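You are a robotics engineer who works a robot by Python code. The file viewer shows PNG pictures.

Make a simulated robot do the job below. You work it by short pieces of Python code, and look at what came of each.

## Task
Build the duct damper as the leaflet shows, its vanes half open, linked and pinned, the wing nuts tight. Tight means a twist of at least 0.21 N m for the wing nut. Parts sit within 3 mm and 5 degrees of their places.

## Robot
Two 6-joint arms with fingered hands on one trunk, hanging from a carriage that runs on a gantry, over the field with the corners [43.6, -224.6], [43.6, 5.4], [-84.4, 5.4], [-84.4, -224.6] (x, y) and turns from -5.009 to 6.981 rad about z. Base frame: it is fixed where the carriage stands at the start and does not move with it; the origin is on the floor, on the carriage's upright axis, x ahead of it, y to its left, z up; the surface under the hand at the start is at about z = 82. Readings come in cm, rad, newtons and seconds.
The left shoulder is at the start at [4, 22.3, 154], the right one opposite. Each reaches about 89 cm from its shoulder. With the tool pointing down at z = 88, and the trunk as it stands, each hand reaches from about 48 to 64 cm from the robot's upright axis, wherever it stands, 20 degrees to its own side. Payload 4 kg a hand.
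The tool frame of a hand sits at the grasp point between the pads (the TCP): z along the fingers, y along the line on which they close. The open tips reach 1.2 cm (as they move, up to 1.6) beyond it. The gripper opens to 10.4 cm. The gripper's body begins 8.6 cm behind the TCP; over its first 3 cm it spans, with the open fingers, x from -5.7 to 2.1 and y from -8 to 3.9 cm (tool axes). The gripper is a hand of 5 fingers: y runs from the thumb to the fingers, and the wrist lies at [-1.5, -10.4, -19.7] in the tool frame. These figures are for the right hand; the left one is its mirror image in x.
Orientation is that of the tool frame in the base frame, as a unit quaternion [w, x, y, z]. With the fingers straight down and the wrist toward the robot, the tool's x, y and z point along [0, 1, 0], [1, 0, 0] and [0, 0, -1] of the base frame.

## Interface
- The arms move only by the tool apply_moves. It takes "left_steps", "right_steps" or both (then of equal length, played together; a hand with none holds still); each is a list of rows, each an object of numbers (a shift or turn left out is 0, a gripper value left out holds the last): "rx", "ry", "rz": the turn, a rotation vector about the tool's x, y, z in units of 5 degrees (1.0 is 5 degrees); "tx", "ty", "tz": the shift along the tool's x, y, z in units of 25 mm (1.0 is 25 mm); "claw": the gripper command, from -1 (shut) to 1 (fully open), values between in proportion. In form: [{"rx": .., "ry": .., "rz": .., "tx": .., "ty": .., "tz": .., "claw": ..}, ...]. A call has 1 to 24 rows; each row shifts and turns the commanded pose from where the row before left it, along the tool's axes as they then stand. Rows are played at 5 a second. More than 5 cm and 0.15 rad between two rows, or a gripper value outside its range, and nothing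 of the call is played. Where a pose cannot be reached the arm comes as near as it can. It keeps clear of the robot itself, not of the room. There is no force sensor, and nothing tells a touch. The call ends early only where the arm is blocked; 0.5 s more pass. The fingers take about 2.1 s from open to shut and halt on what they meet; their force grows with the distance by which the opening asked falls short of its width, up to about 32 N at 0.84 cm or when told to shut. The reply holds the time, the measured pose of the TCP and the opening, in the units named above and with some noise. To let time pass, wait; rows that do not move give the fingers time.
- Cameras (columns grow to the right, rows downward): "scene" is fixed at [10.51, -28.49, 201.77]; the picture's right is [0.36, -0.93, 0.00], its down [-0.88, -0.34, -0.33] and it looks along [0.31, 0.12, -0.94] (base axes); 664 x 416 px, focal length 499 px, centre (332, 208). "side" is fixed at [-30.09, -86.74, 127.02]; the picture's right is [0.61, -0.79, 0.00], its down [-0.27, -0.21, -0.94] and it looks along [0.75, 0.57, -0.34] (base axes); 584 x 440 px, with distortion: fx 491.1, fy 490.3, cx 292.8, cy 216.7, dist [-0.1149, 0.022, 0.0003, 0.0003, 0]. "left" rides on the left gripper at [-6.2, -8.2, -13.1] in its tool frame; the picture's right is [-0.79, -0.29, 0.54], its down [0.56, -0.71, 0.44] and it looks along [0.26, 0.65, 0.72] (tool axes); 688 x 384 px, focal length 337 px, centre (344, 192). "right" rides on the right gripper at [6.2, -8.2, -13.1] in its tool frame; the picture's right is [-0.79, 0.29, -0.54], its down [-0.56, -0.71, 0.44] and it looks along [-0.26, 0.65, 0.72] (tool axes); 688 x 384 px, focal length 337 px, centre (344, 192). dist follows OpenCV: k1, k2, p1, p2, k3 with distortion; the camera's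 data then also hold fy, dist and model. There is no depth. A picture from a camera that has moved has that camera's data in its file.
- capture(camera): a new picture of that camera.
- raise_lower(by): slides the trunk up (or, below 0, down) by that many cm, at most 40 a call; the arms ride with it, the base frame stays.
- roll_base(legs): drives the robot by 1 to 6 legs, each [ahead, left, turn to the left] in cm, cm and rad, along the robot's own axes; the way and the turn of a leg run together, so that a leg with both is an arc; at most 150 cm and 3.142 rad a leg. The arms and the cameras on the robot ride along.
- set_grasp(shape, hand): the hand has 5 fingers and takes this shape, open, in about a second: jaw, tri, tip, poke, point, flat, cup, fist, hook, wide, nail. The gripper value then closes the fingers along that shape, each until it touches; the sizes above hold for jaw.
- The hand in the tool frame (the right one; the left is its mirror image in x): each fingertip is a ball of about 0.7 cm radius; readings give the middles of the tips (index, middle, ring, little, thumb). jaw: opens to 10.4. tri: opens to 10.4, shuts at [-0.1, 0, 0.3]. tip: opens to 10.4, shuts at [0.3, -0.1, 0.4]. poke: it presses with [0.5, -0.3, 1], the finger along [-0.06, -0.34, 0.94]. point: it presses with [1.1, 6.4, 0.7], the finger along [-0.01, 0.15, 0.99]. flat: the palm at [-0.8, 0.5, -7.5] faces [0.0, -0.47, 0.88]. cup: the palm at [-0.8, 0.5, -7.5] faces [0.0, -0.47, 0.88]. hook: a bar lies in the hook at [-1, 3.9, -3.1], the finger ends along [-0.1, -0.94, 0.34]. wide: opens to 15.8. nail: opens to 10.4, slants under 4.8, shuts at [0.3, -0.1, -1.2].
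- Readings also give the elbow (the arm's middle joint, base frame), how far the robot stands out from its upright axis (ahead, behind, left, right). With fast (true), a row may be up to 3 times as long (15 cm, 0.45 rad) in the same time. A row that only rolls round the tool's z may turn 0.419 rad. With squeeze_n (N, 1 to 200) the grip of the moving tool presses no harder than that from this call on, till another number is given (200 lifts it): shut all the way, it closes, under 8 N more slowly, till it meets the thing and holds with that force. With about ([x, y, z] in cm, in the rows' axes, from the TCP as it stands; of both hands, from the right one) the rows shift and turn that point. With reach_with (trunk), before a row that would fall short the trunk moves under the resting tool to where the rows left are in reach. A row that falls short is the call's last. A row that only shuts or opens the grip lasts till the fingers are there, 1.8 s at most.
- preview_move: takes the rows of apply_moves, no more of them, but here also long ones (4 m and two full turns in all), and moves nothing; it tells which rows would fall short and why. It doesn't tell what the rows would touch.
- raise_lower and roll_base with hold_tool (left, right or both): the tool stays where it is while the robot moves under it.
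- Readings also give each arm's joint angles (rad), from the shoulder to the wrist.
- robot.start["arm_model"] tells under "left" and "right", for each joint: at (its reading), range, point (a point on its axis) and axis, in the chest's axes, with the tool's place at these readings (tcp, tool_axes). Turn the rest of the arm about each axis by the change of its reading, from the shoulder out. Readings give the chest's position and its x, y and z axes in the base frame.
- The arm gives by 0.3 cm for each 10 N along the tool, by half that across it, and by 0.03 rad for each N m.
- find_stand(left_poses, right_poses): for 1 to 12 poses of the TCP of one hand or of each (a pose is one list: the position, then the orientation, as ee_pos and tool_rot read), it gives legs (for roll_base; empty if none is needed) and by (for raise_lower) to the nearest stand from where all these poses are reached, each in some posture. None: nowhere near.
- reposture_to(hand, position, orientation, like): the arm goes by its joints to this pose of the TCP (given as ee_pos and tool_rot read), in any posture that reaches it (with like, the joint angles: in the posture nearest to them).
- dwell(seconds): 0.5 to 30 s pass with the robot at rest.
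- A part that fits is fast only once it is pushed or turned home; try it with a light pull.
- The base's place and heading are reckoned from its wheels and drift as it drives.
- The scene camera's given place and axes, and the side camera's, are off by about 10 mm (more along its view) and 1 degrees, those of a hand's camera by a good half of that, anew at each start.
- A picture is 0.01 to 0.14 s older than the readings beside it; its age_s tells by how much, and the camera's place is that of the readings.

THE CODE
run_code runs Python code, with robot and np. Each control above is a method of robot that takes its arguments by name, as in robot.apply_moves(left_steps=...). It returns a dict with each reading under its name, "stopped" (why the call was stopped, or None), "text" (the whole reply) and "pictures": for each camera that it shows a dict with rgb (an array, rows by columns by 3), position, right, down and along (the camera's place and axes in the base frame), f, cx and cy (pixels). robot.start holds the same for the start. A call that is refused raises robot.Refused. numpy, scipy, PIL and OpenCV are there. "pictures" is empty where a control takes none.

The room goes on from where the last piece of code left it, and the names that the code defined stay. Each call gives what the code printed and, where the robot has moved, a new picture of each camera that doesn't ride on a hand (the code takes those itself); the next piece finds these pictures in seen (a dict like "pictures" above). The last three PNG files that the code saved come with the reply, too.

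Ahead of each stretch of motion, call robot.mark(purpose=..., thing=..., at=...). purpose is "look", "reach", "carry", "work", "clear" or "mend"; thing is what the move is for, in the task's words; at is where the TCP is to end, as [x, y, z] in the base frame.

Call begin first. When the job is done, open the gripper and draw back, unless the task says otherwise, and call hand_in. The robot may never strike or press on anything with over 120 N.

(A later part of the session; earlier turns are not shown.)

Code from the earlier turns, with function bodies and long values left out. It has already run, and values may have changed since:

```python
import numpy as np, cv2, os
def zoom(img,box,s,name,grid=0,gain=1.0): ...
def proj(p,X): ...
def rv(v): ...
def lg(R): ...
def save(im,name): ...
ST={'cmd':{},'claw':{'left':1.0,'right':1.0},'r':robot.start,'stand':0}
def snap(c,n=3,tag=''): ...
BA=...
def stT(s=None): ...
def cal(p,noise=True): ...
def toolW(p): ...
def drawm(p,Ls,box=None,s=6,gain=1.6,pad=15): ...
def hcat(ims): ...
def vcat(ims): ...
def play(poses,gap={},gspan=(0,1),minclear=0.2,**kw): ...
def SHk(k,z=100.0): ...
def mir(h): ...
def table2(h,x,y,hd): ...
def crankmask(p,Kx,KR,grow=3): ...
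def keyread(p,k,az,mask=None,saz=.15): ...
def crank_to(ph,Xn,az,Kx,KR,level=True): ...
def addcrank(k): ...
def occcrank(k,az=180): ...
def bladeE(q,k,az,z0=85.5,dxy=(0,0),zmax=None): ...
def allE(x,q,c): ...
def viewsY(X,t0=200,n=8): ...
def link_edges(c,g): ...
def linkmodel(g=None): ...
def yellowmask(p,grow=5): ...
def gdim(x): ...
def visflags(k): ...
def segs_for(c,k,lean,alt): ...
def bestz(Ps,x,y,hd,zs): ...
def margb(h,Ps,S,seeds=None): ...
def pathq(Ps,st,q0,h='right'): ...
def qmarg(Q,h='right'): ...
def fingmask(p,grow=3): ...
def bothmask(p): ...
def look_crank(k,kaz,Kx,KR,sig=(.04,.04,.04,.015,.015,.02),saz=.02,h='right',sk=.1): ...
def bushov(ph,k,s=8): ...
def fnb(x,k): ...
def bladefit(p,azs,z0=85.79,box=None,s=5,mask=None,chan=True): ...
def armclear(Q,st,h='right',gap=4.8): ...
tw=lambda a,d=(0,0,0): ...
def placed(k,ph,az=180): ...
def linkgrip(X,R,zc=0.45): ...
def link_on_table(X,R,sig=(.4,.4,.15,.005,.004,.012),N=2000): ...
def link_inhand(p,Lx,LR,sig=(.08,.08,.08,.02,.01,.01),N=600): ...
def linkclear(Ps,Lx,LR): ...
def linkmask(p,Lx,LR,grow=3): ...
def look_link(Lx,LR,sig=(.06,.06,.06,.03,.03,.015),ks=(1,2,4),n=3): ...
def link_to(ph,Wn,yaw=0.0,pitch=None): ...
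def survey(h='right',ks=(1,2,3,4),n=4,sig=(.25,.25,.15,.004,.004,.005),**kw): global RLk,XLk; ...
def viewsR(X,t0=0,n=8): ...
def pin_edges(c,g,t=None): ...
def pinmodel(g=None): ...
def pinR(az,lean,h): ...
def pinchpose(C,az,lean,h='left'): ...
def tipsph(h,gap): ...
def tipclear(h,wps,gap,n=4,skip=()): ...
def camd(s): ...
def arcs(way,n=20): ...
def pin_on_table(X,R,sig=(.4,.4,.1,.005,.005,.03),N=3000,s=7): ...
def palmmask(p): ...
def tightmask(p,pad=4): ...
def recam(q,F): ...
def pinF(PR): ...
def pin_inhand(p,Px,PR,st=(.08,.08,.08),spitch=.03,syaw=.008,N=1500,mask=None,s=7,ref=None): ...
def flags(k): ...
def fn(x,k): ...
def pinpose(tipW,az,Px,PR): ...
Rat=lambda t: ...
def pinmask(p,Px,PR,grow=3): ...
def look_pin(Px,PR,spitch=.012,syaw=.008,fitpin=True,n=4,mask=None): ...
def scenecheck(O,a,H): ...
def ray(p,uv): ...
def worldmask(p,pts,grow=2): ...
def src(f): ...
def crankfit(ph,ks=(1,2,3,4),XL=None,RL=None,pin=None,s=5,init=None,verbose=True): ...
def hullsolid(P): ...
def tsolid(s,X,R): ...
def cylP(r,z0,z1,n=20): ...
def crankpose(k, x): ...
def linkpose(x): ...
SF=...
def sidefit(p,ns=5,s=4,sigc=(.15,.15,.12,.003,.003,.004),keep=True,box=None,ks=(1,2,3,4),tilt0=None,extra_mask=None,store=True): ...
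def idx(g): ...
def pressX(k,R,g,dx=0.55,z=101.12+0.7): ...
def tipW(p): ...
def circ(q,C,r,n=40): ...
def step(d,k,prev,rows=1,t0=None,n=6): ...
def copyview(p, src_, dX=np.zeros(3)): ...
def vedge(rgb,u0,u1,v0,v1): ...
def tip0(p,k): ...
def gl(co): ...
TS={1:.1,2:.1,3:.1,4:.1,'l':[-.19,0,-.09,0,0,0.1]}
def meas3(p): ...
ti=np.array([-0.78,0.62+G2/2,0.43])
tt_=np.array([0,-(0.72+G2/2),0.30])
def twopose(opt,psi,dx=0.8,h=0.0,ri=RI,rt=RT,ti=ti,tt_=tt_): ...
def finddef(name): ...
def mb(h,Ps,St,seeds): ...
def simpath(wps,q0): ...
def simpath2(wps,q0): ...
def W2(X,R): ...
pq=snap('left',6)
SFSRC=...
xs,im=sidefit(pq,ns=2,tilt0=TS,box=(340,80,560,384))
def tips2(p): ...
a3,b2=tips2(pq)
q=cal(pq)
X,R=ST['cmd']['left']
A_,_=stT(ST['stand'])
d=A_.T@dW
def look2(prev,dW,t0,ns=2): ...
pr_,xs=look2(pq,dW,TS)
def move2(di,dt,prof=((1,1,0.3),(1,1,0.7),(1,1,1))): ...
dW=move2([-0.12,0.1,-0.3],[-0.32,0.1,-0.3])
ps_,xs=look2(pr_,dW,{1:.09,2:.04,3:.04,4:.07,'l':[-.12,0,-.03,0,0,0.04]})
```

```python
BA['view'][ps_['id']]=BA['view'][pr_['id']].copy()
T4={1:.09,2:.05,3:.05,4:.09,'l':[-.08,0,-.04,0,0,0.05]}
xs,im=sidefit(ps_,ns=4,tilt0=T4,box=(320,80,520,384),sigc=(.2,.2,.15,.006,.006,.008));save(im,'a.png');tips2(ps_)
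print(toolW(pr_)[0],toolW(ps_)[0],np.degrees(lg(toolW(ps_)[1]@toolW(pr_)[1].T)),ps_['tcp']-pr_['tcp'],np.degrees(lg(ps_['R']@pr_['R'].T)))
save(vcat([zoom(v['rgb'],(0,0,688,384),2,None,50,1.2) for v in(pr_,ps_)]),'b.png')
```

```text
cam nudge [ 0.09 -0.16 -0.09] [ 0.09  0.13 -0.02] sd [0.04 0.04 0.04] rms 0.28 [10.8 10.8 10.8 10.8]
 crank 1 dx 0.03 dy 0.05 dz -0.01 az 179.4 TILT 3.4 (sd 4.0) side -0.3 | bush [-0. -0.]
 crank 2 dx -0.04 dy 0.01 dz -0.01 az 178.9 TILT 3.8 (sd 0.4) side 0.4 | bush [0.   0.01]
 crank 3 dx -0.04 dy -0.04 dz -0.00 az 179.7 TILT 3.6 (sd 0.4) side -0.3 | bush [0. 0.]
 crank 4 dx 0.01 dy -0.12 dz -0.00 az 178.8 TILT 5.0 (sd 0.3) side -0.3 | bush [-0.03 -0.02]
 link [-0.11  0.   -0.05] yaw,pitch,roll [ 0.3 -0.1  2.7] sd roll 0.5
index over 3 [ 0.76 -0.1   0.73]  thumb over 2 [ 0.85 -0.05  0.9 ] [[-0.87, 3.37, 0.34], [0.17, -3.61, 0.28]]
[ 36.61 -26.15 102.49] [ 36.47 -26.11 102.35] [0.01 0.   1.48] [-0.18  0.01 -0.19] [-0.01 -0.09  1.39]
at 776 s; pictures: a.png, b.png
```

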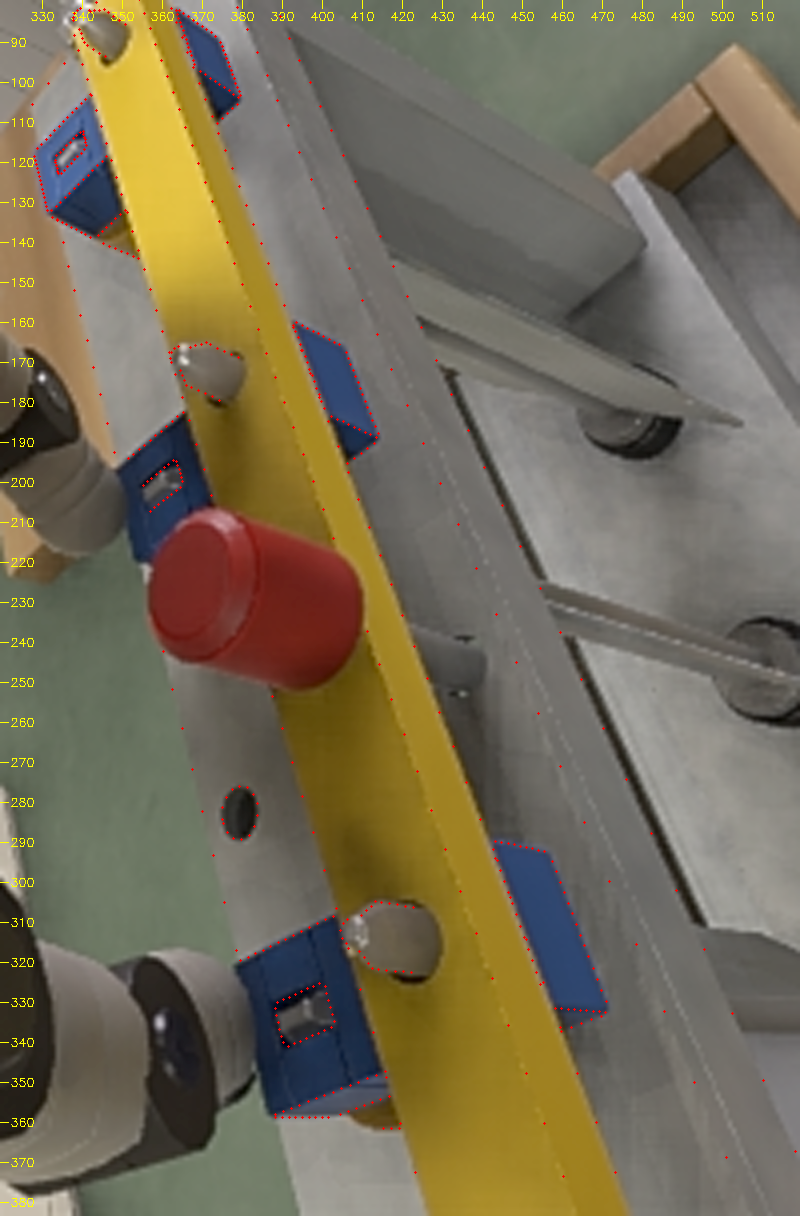

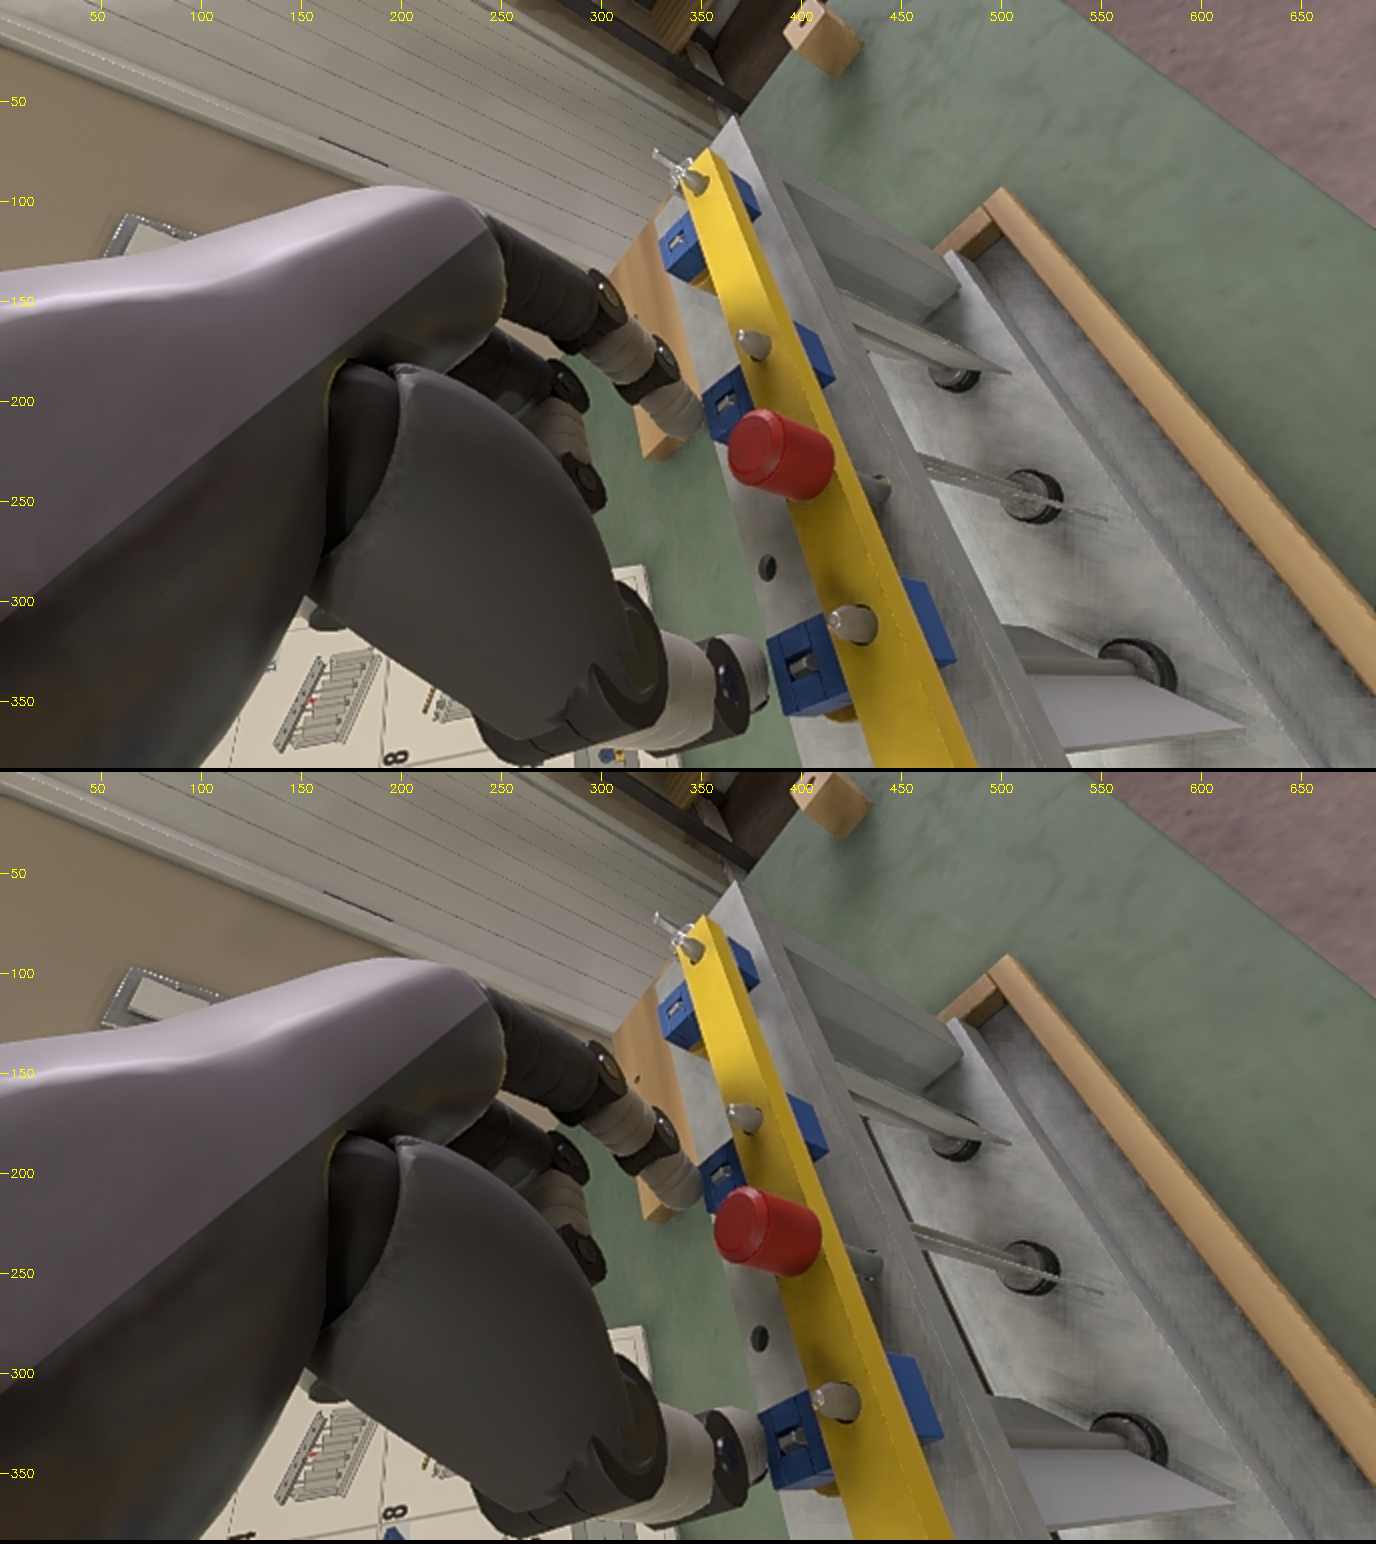

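```python
def look2(prev,t0,ns=3):
    p=snap('left',8);BA['view'][p['id']]=BA['view'][prev['id']].copy()
    xs,im=sidefit(p,ns=ns,tilt0=t0,box=(320,80,520,384),sigc=(.2,.2,.15,.006,.006,.008));save(im,'a.png');tips2(p);print('TCP',toolW(p)[0])
    save(hcat([zoom(v['rgb'],(320,150,490,384),4,None,10,1.3) for v in(prev,p)]),'b.png');return p,xs
dW=move2([0,0,-0.17],[0,0,-0.17],prof=((1,1,0.6),(1,1,1)))
T5={1:.07,2:.01,3:.01,4:.05,'l':[-.06,0,0,0,0,0.01]}
pt_,xs=look2(ps_,T5)
```

```text
left clearance 0.41 row 1 sphere 8 K2
left t=776.9 pos [ 36.64 -26.22 102.22] err [-0.12 -0.78  0.23] rot err(deg) [ 0.07 -0.3  -0.49] gap 5.74 
cam nudge [0.01 0.01 0.07] [0.06 0.   0.04] sd [0.04 0.04 0.05] rms 0.28 [11. 11. 11.]
 crank 1 dx 0.03 dy 0.05 dz -0.01 az 179.4 TILT 3.4 (sd 4.0) side -0.3 | bush [ 0. -0.]
 crank 2 dx -0.04 dy 0.02 dz -0.01 az 180.0 TILT 0.4 (sd 0.4) side 0.1 | bush [ 0. -0.]
 crank 3 dx -0.03 dy -0.05 dz -0.01 az 179.7 TILT 0.5 (sd 0.4) side -0.2 | bush [0. 0.]
 crank 4 dx 0.00 dy -0.12 dz -0.00 az 178.7 TILT 1.9 (sd 0.3) side 0.0 | bush [-0.02 -0.01]
 link [-0.04  0.03 -0.  ] yaw,pitch,roll [ 0.2 -0.  -1. ] sd roll 0.5
index over 3 [ 0.82 -0.14  0.6 ]  thumb over 2 [ 0.91 -0.08  0.78] [[-0.87, 3.37, 0.34], [0.17, -3.61, 0.28]]
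TCP [ 36.53 -26.14 102.23]
at 777 s; pictures: scene, side, a.png, b.png
```

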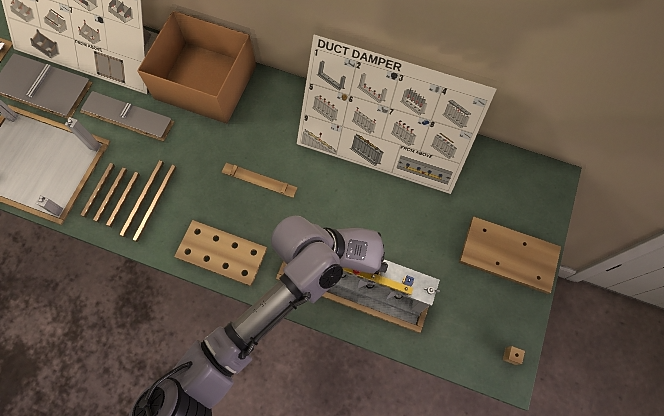

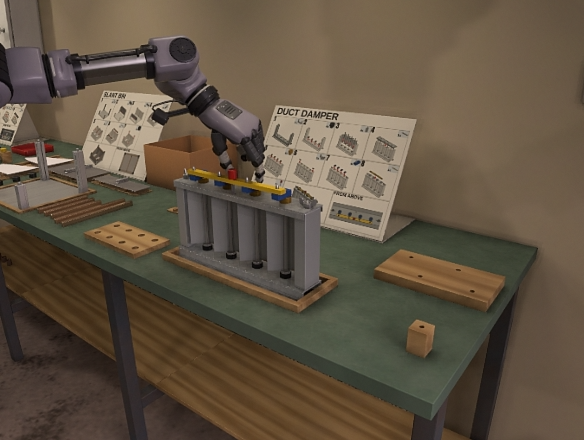

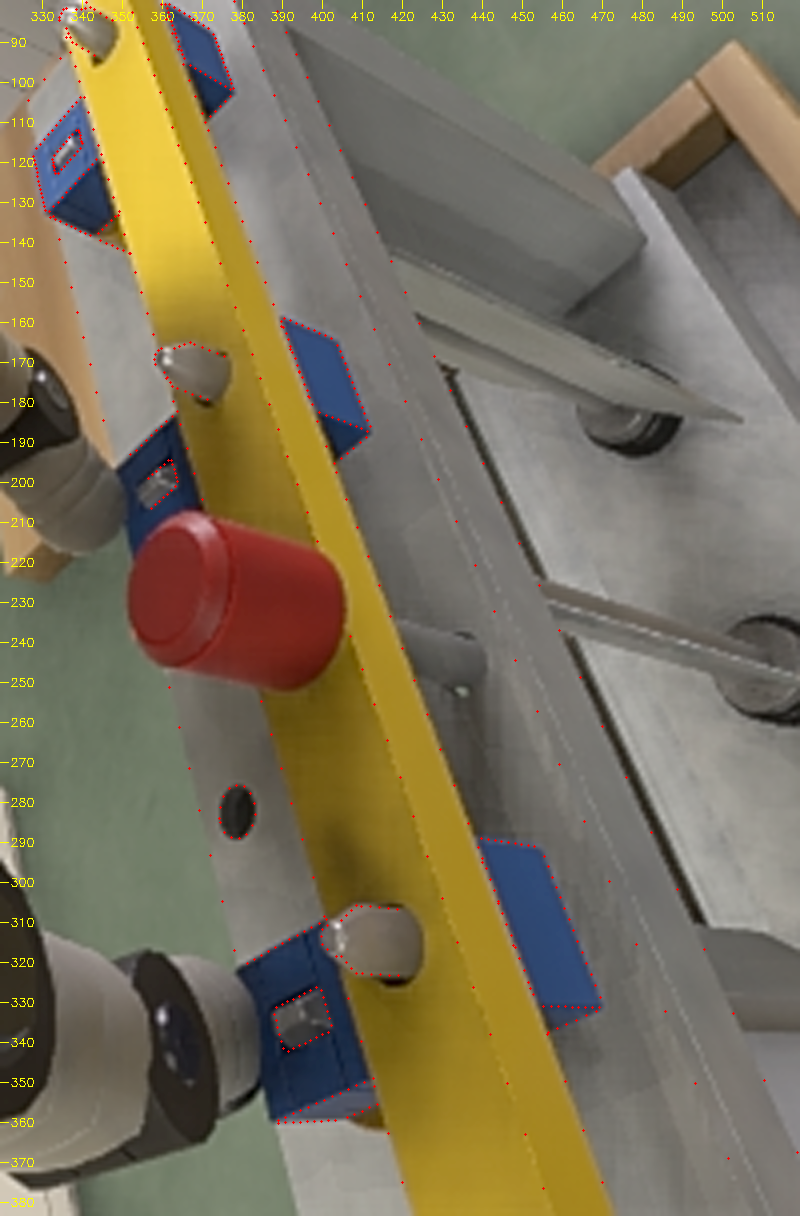

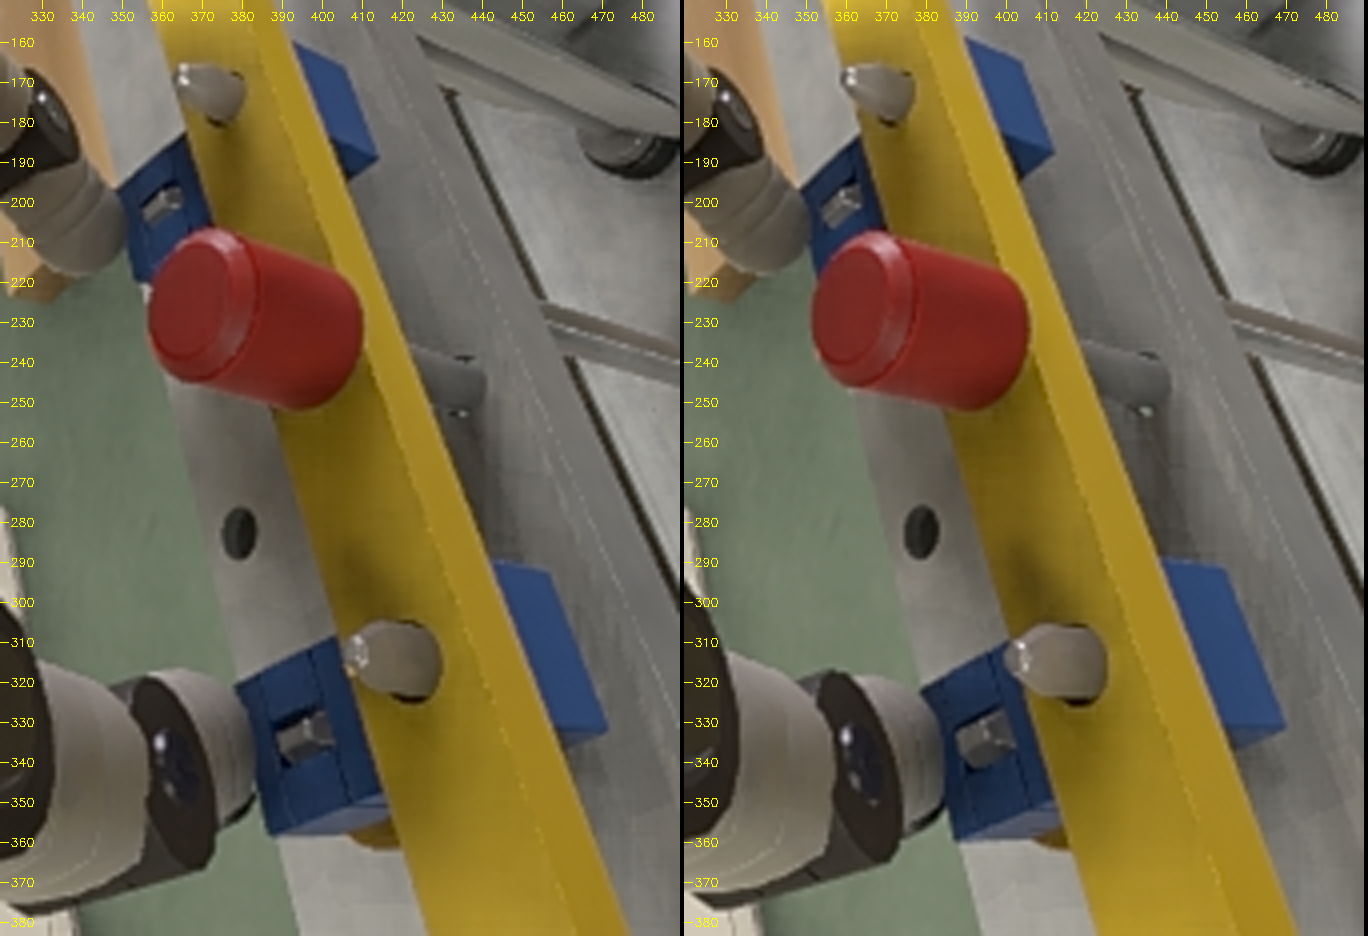

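```python
dW=move2([-0.32,0,0],[-0.32,0,0],prof=((.35,1,1),(.7,1,1),(1,1,1)))
T5={1:.07,2:.01,3:.01,4:.04,'l':[-.1,0,0,0,0,0.0]}
pu,xs=look2(pt_,T5)
for k in(2,3):
    ims=[]
    for v in (pr_,pt_,pu):
        u=proj(cal(v),SHk(k,101.1));ims.append(zoom(v['rgb'],(int(u[0])-22,int(u[1])-22,int(u[0])+22,int(u[1])+22),10,None,10,1.6))
    if k==2: top_=hcat(ims)
save(vcat([top_,hcat(ims)]),'c.png')
```

```text
left clearance 0.39 row 1 sphere 0 K3
left t=777.9 pos [ 36.54 -26.07 102.31] err [ 0.1  -0.63  0.32] rot err(deg) [-0.03 -0.55 -0.5 ] gap 5.67 
cam nudge [ 0.11 -0.    0.03] [-0.02 -0.02  0.06] sd [0.04 0.04 0.05] rms 0.28 [10.8 10.8 10.1]
 crank 1 dx 0.03 dy 0.05 dz -0.01 az 179.4 TILT 3.4 (sd 4.0) side -0.3 | bush [0. 0.]
 crank 2 dx -0.09 dy 0.03 dz -0.01 az 180.6 TILT 1.0 (sd 0.4) side 0.1 | bush [0. 0.]
 crank 3 dx -0.09 dy -0.05 dz -0.01 az 179.4 TILT 1.1 (sd 0.4) side -0.1 | bush [0. 0.]
 crank 4 dx 0.00 dy -0.12 dz -0.00 az 178.7 TILT 4.7 (sd 0.4) side -0.2 | bush [-0.03 -0.02]
 link [-0.11  0.01  0.  ] yaw,pitch,roll [ 0.1 -0.   0.1] sd roll 0.5
index over 3 [ 0.78 -0.18  0.6 ]  thumb over 2 [ 0.69 -0.09  0.87] [[-0.84, 3.51, 0.4], [0.08, -3.52, 0.18]]
TCP [ 36.42 -26.05 102.26]
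at 778 s; pictures: scene, side, a.png, b.png, c.png
```

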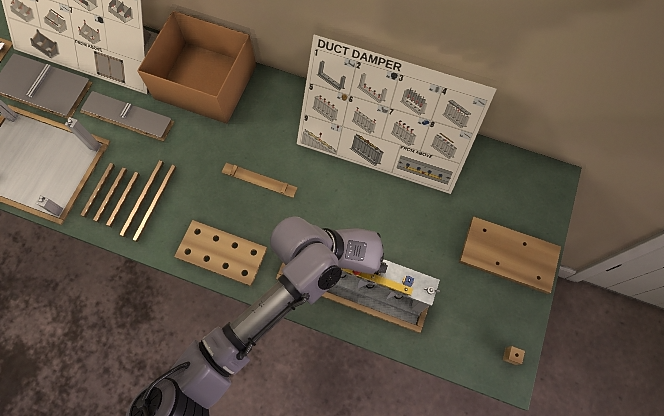

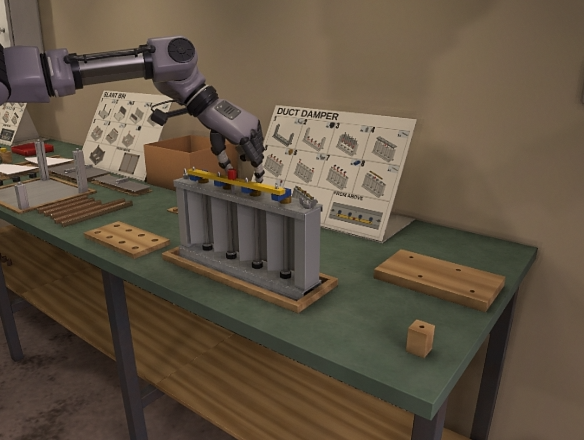

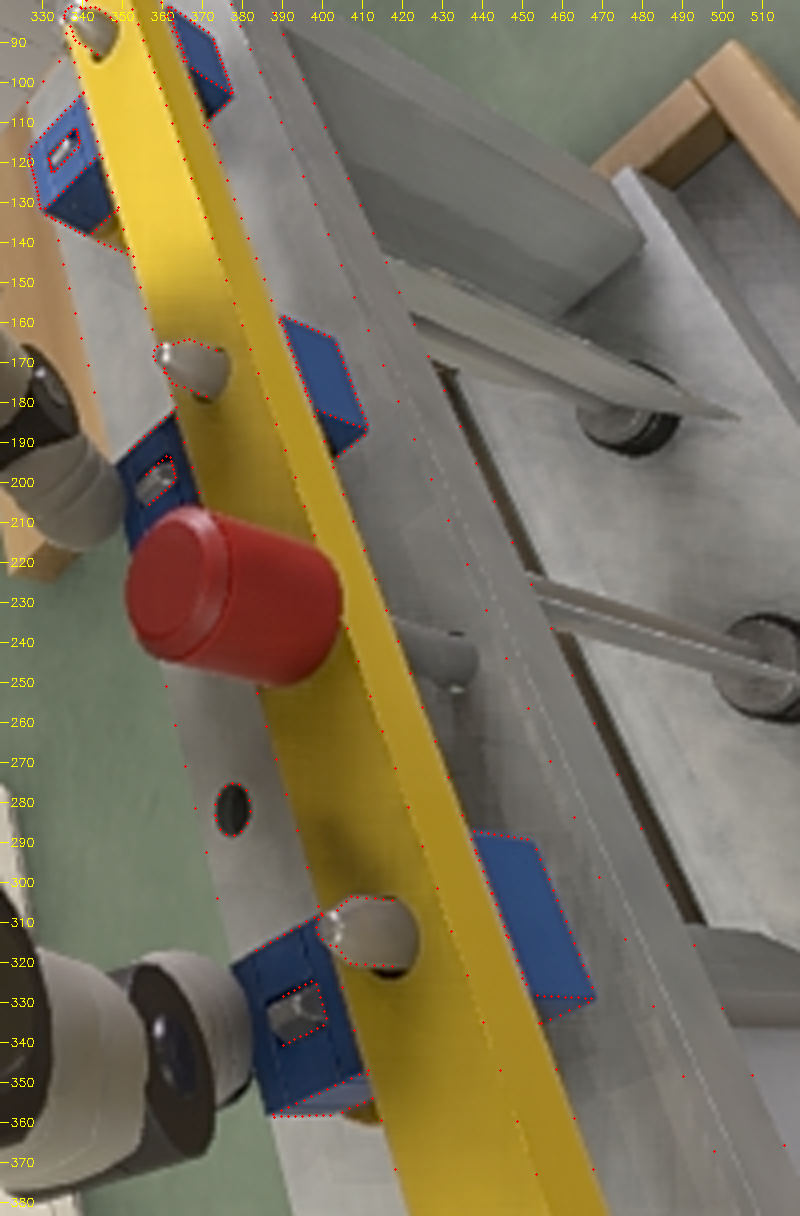

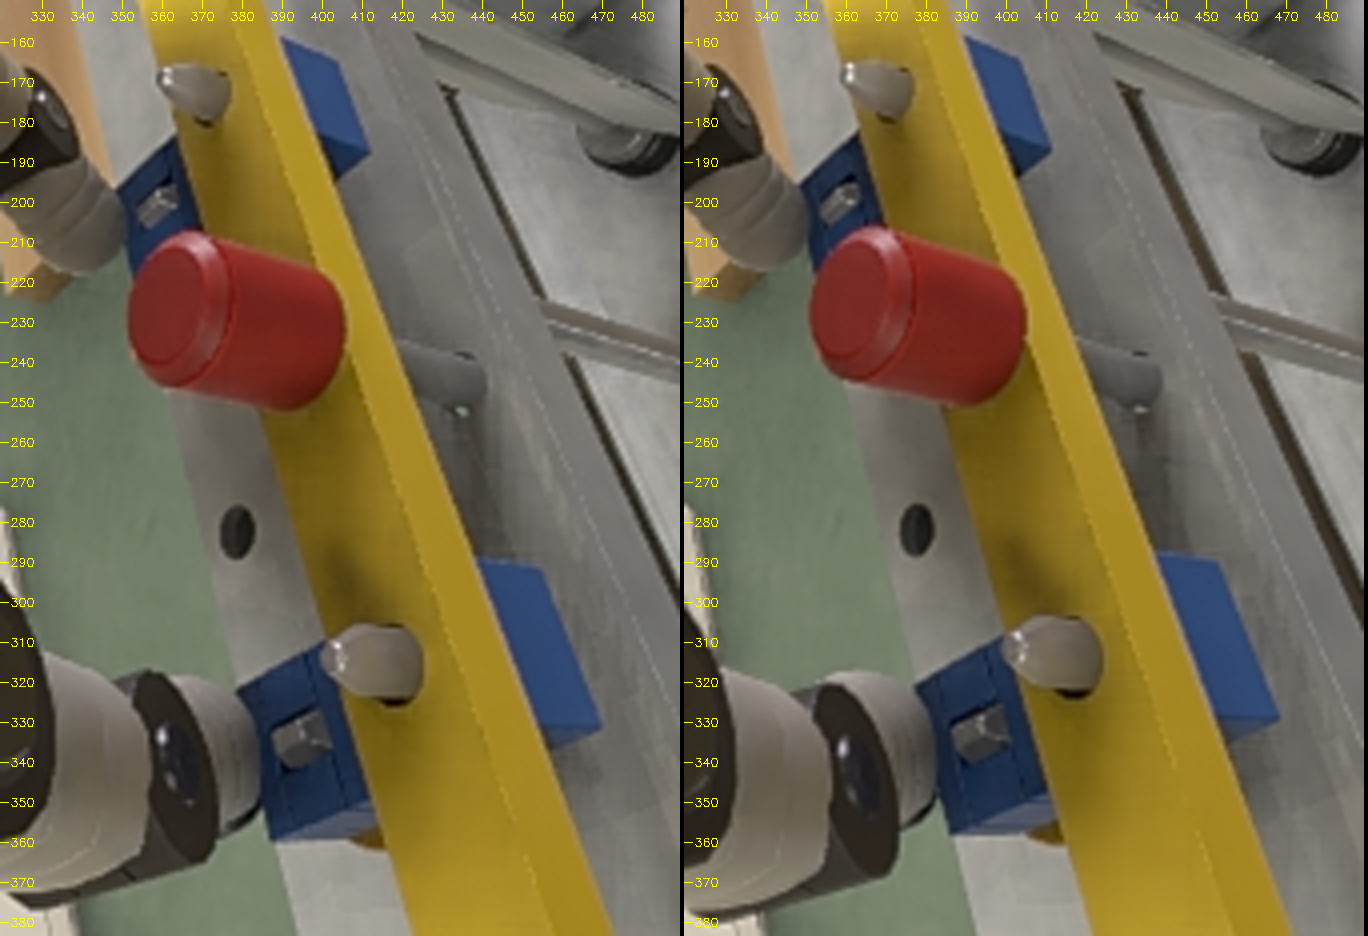

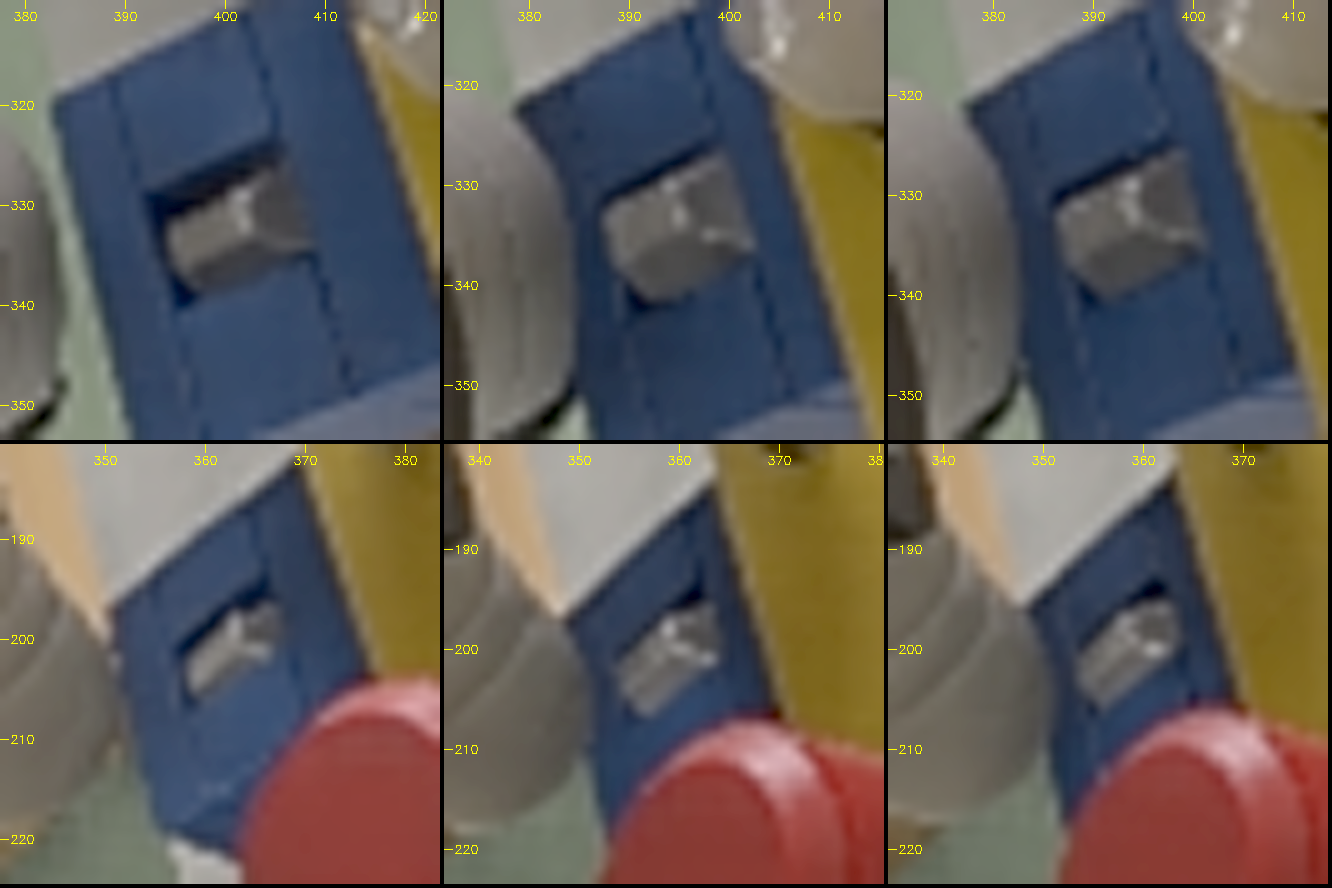

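```python
dW=move2([-0.2,0,-0.04],[-0.2,0,-0.04],prof=((.5,1,1),(1,1,1)))
T5={1:.07,2:.015,3:.015,4:.08,'l':[-.14,0,0,0,0,0.0]}
pv,xs=look2(pu,T5)
```

```text
left clearance 0.35 row 0 sphere 0 K3
left t=779.0 pos [ 36.62 -26.17 102.33] err [ 0.38 -0.74  0.38] rot err(deg) [ 0.08 -0.76 -0.37] gap 5.67 
cam nudge [-0.05 -0.07 -0.06] [-0.08  0.09 -0.12] sd [0.04 0.04 0.04] rms 0.28 [10.8 10.8  9.1]
 crank 1 dx 0.03 dy 0.05 dz -0.01 az 179.4 TILT 3.4 (sd 4.0) side -0.3 | bush [ 0. -0.]
 crank 2 dx -0.10 dy 0.06 dz -0.01 az 181.2 TILT 1.2 (sd 0.3) side 0.2 | bush [0. 0.]
 crank 3 dx -0.09 dy -0.05 dz -0.01 az 179.3 TILT 1.2 (sd 0.4) side -0.1 | bush [-0.  0.]
 crank 4 dx 0.01 dy -0.13 dz -0.00 az 178.6 TILT 4.7 (sd 0.4) side -0.3 | bush [-0.02 -0.01]
 link [-0.11  0.01 -0.01] yaw,pitch,roll [ 0.1 -0.  -0.1] sd roll 0.5
index over 3 [ 0.7  -0.11  0.68]  thumb over 2 [ 0.7  -0.05  0.88] [[-0.88, 3.4, 0.34], [0.09, -3.6, 0.22]]
TCP [ 36.41 -26.09 102.3 ]
at 780 s; pictures: scene, side, a.png, b.png
```

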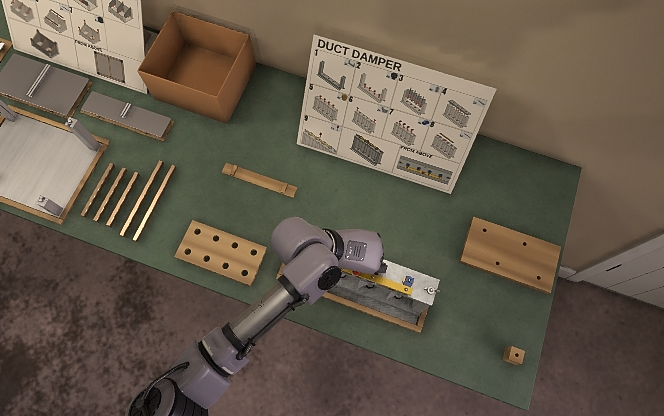

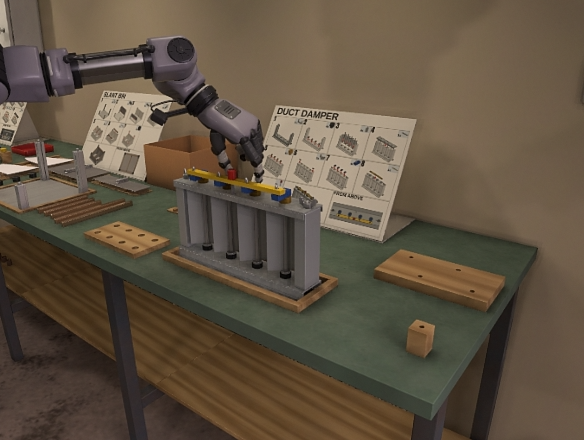

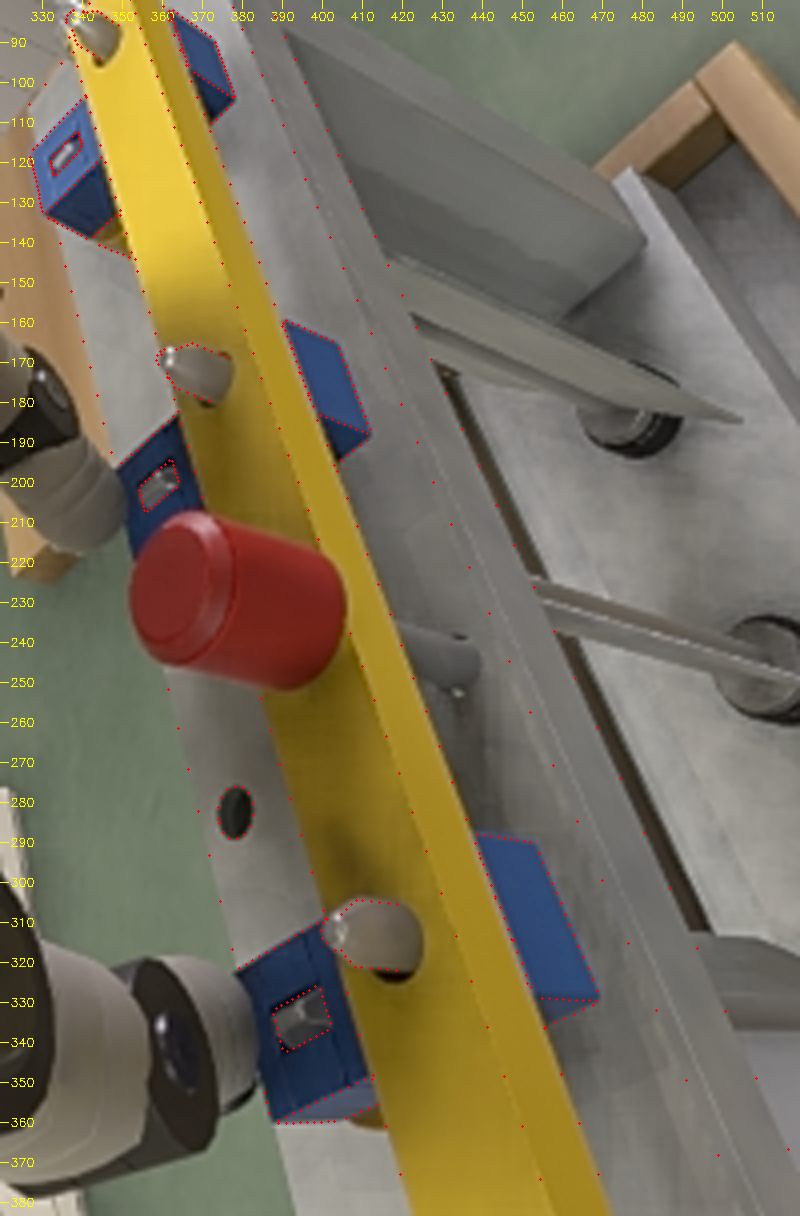

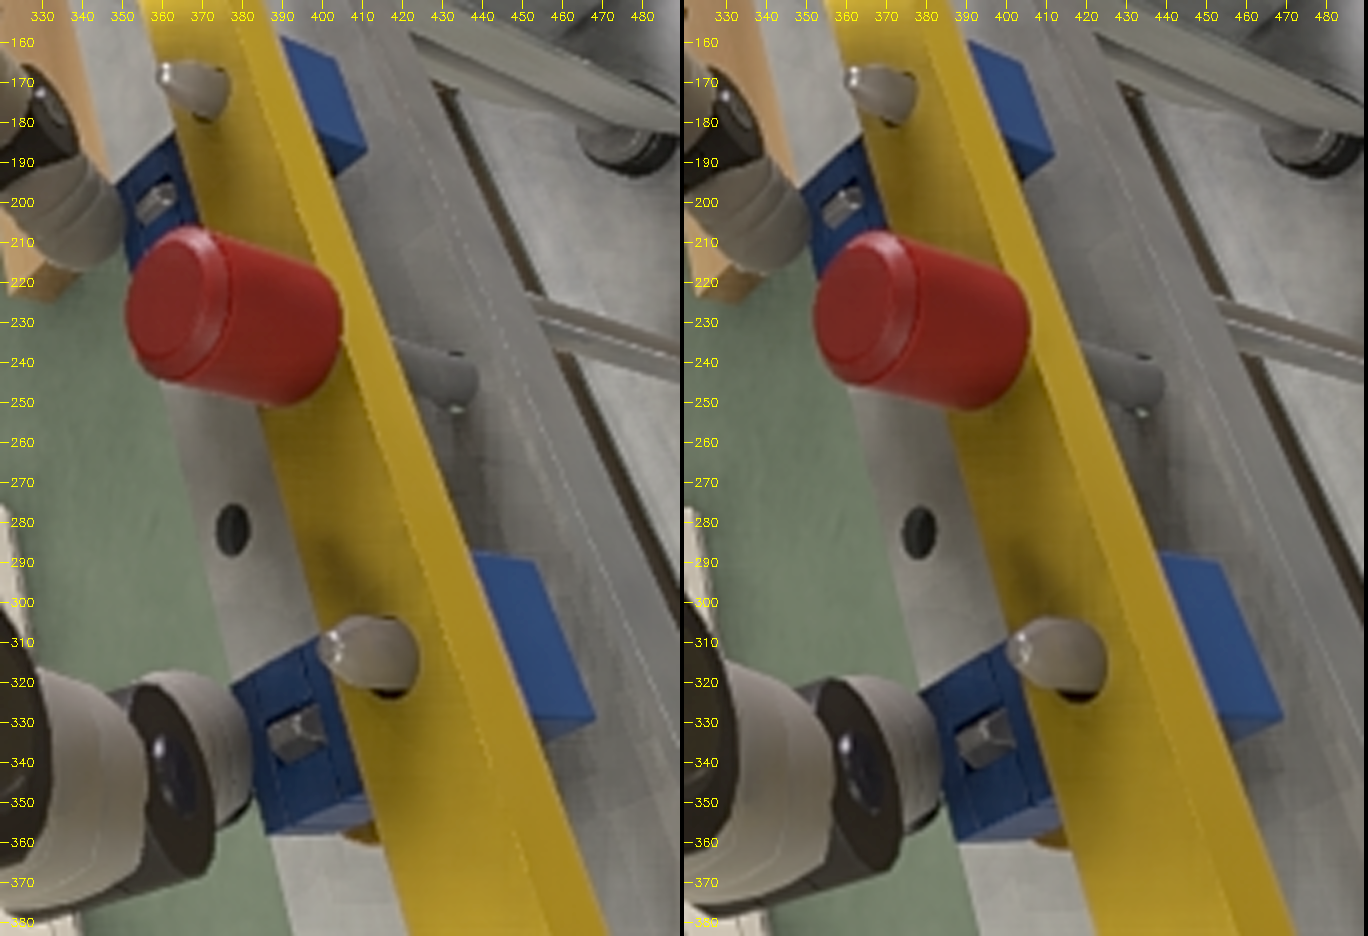

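```python
X,R=ST['cmd']['left']
play({'left':[(X+[0.16,0,0.08],R),(X+[0.3,0,0.18],R),(X+[0.38,0,0.3],R),(X+[0.4,0,0.45],R),(X+[0.4,0,0.7],R),(X+[0.4,0,1.0],R)]},minclear=-5)
pw,xs=look2(pr_,{1:.07,2:.05,3:.05,4:.08,'l':[-.14,0,-0.04,0,0,0.05]})
save(hcat([zoom(v['rgb'],(320,150,490,384),4,None,10,1.3) for v in(pr_,pw)]),'b.png')
```

```text
left clearance 0.43 row 0 sphere 0 K3
left t=784.2 pos [ 36.39 -26.17 103.01] err [-0.25 -0.74  0.06] rot err(deg) [-0.07 -0.43 -0.28] gap 5.58 
cam nudge [ 0.31 -0.05 -0.12] [-0.03  0.5  -0.4 ] sd [0.05 0.04 0.05] rms 0.32 [10.6 10.5 10.5]
 crank 1 dx 0.03 dy 0.05 dz -0.01 az 179.4 TILT 3.4 (sd 4.0) side -0.3 | bush [ 0. -0.]
 crank 2 dx 0.05 dy 0.06 dz -0.01 az 183.2 TILT 4.3 (sd 0.3) side 0.3 | bush [0.01 0.04]
 crank 3 dx 0.04 dy -0.05 dz -0.01 az 178.9 TILT 5.4 (sd 0.4) side -0.1 | bush [-0. -0.]
 crank 4 dx 0.01 dy -0.10 dz -0.00 az 178.0 TILT 4.6 (sd 0.4) side -0.2 | bush [-0.02 -0.01]
 link [-0.06 -0.01 -0.06] yaw,pitch,roll [-0.2 -0.   4.2] sd roll 0.6
index over 3 [ 0.65 -0.1   1.23]  thumb over 2 [ 0.42 -0.17  1.3 ] [[-0.9, 3.34, 0.4], [-0.22, -3.56, 0.29]]
TCP [ 36.39 -26.13 102.9 ]
at 784 s; pictures: scene, side, a.png, b.png
```

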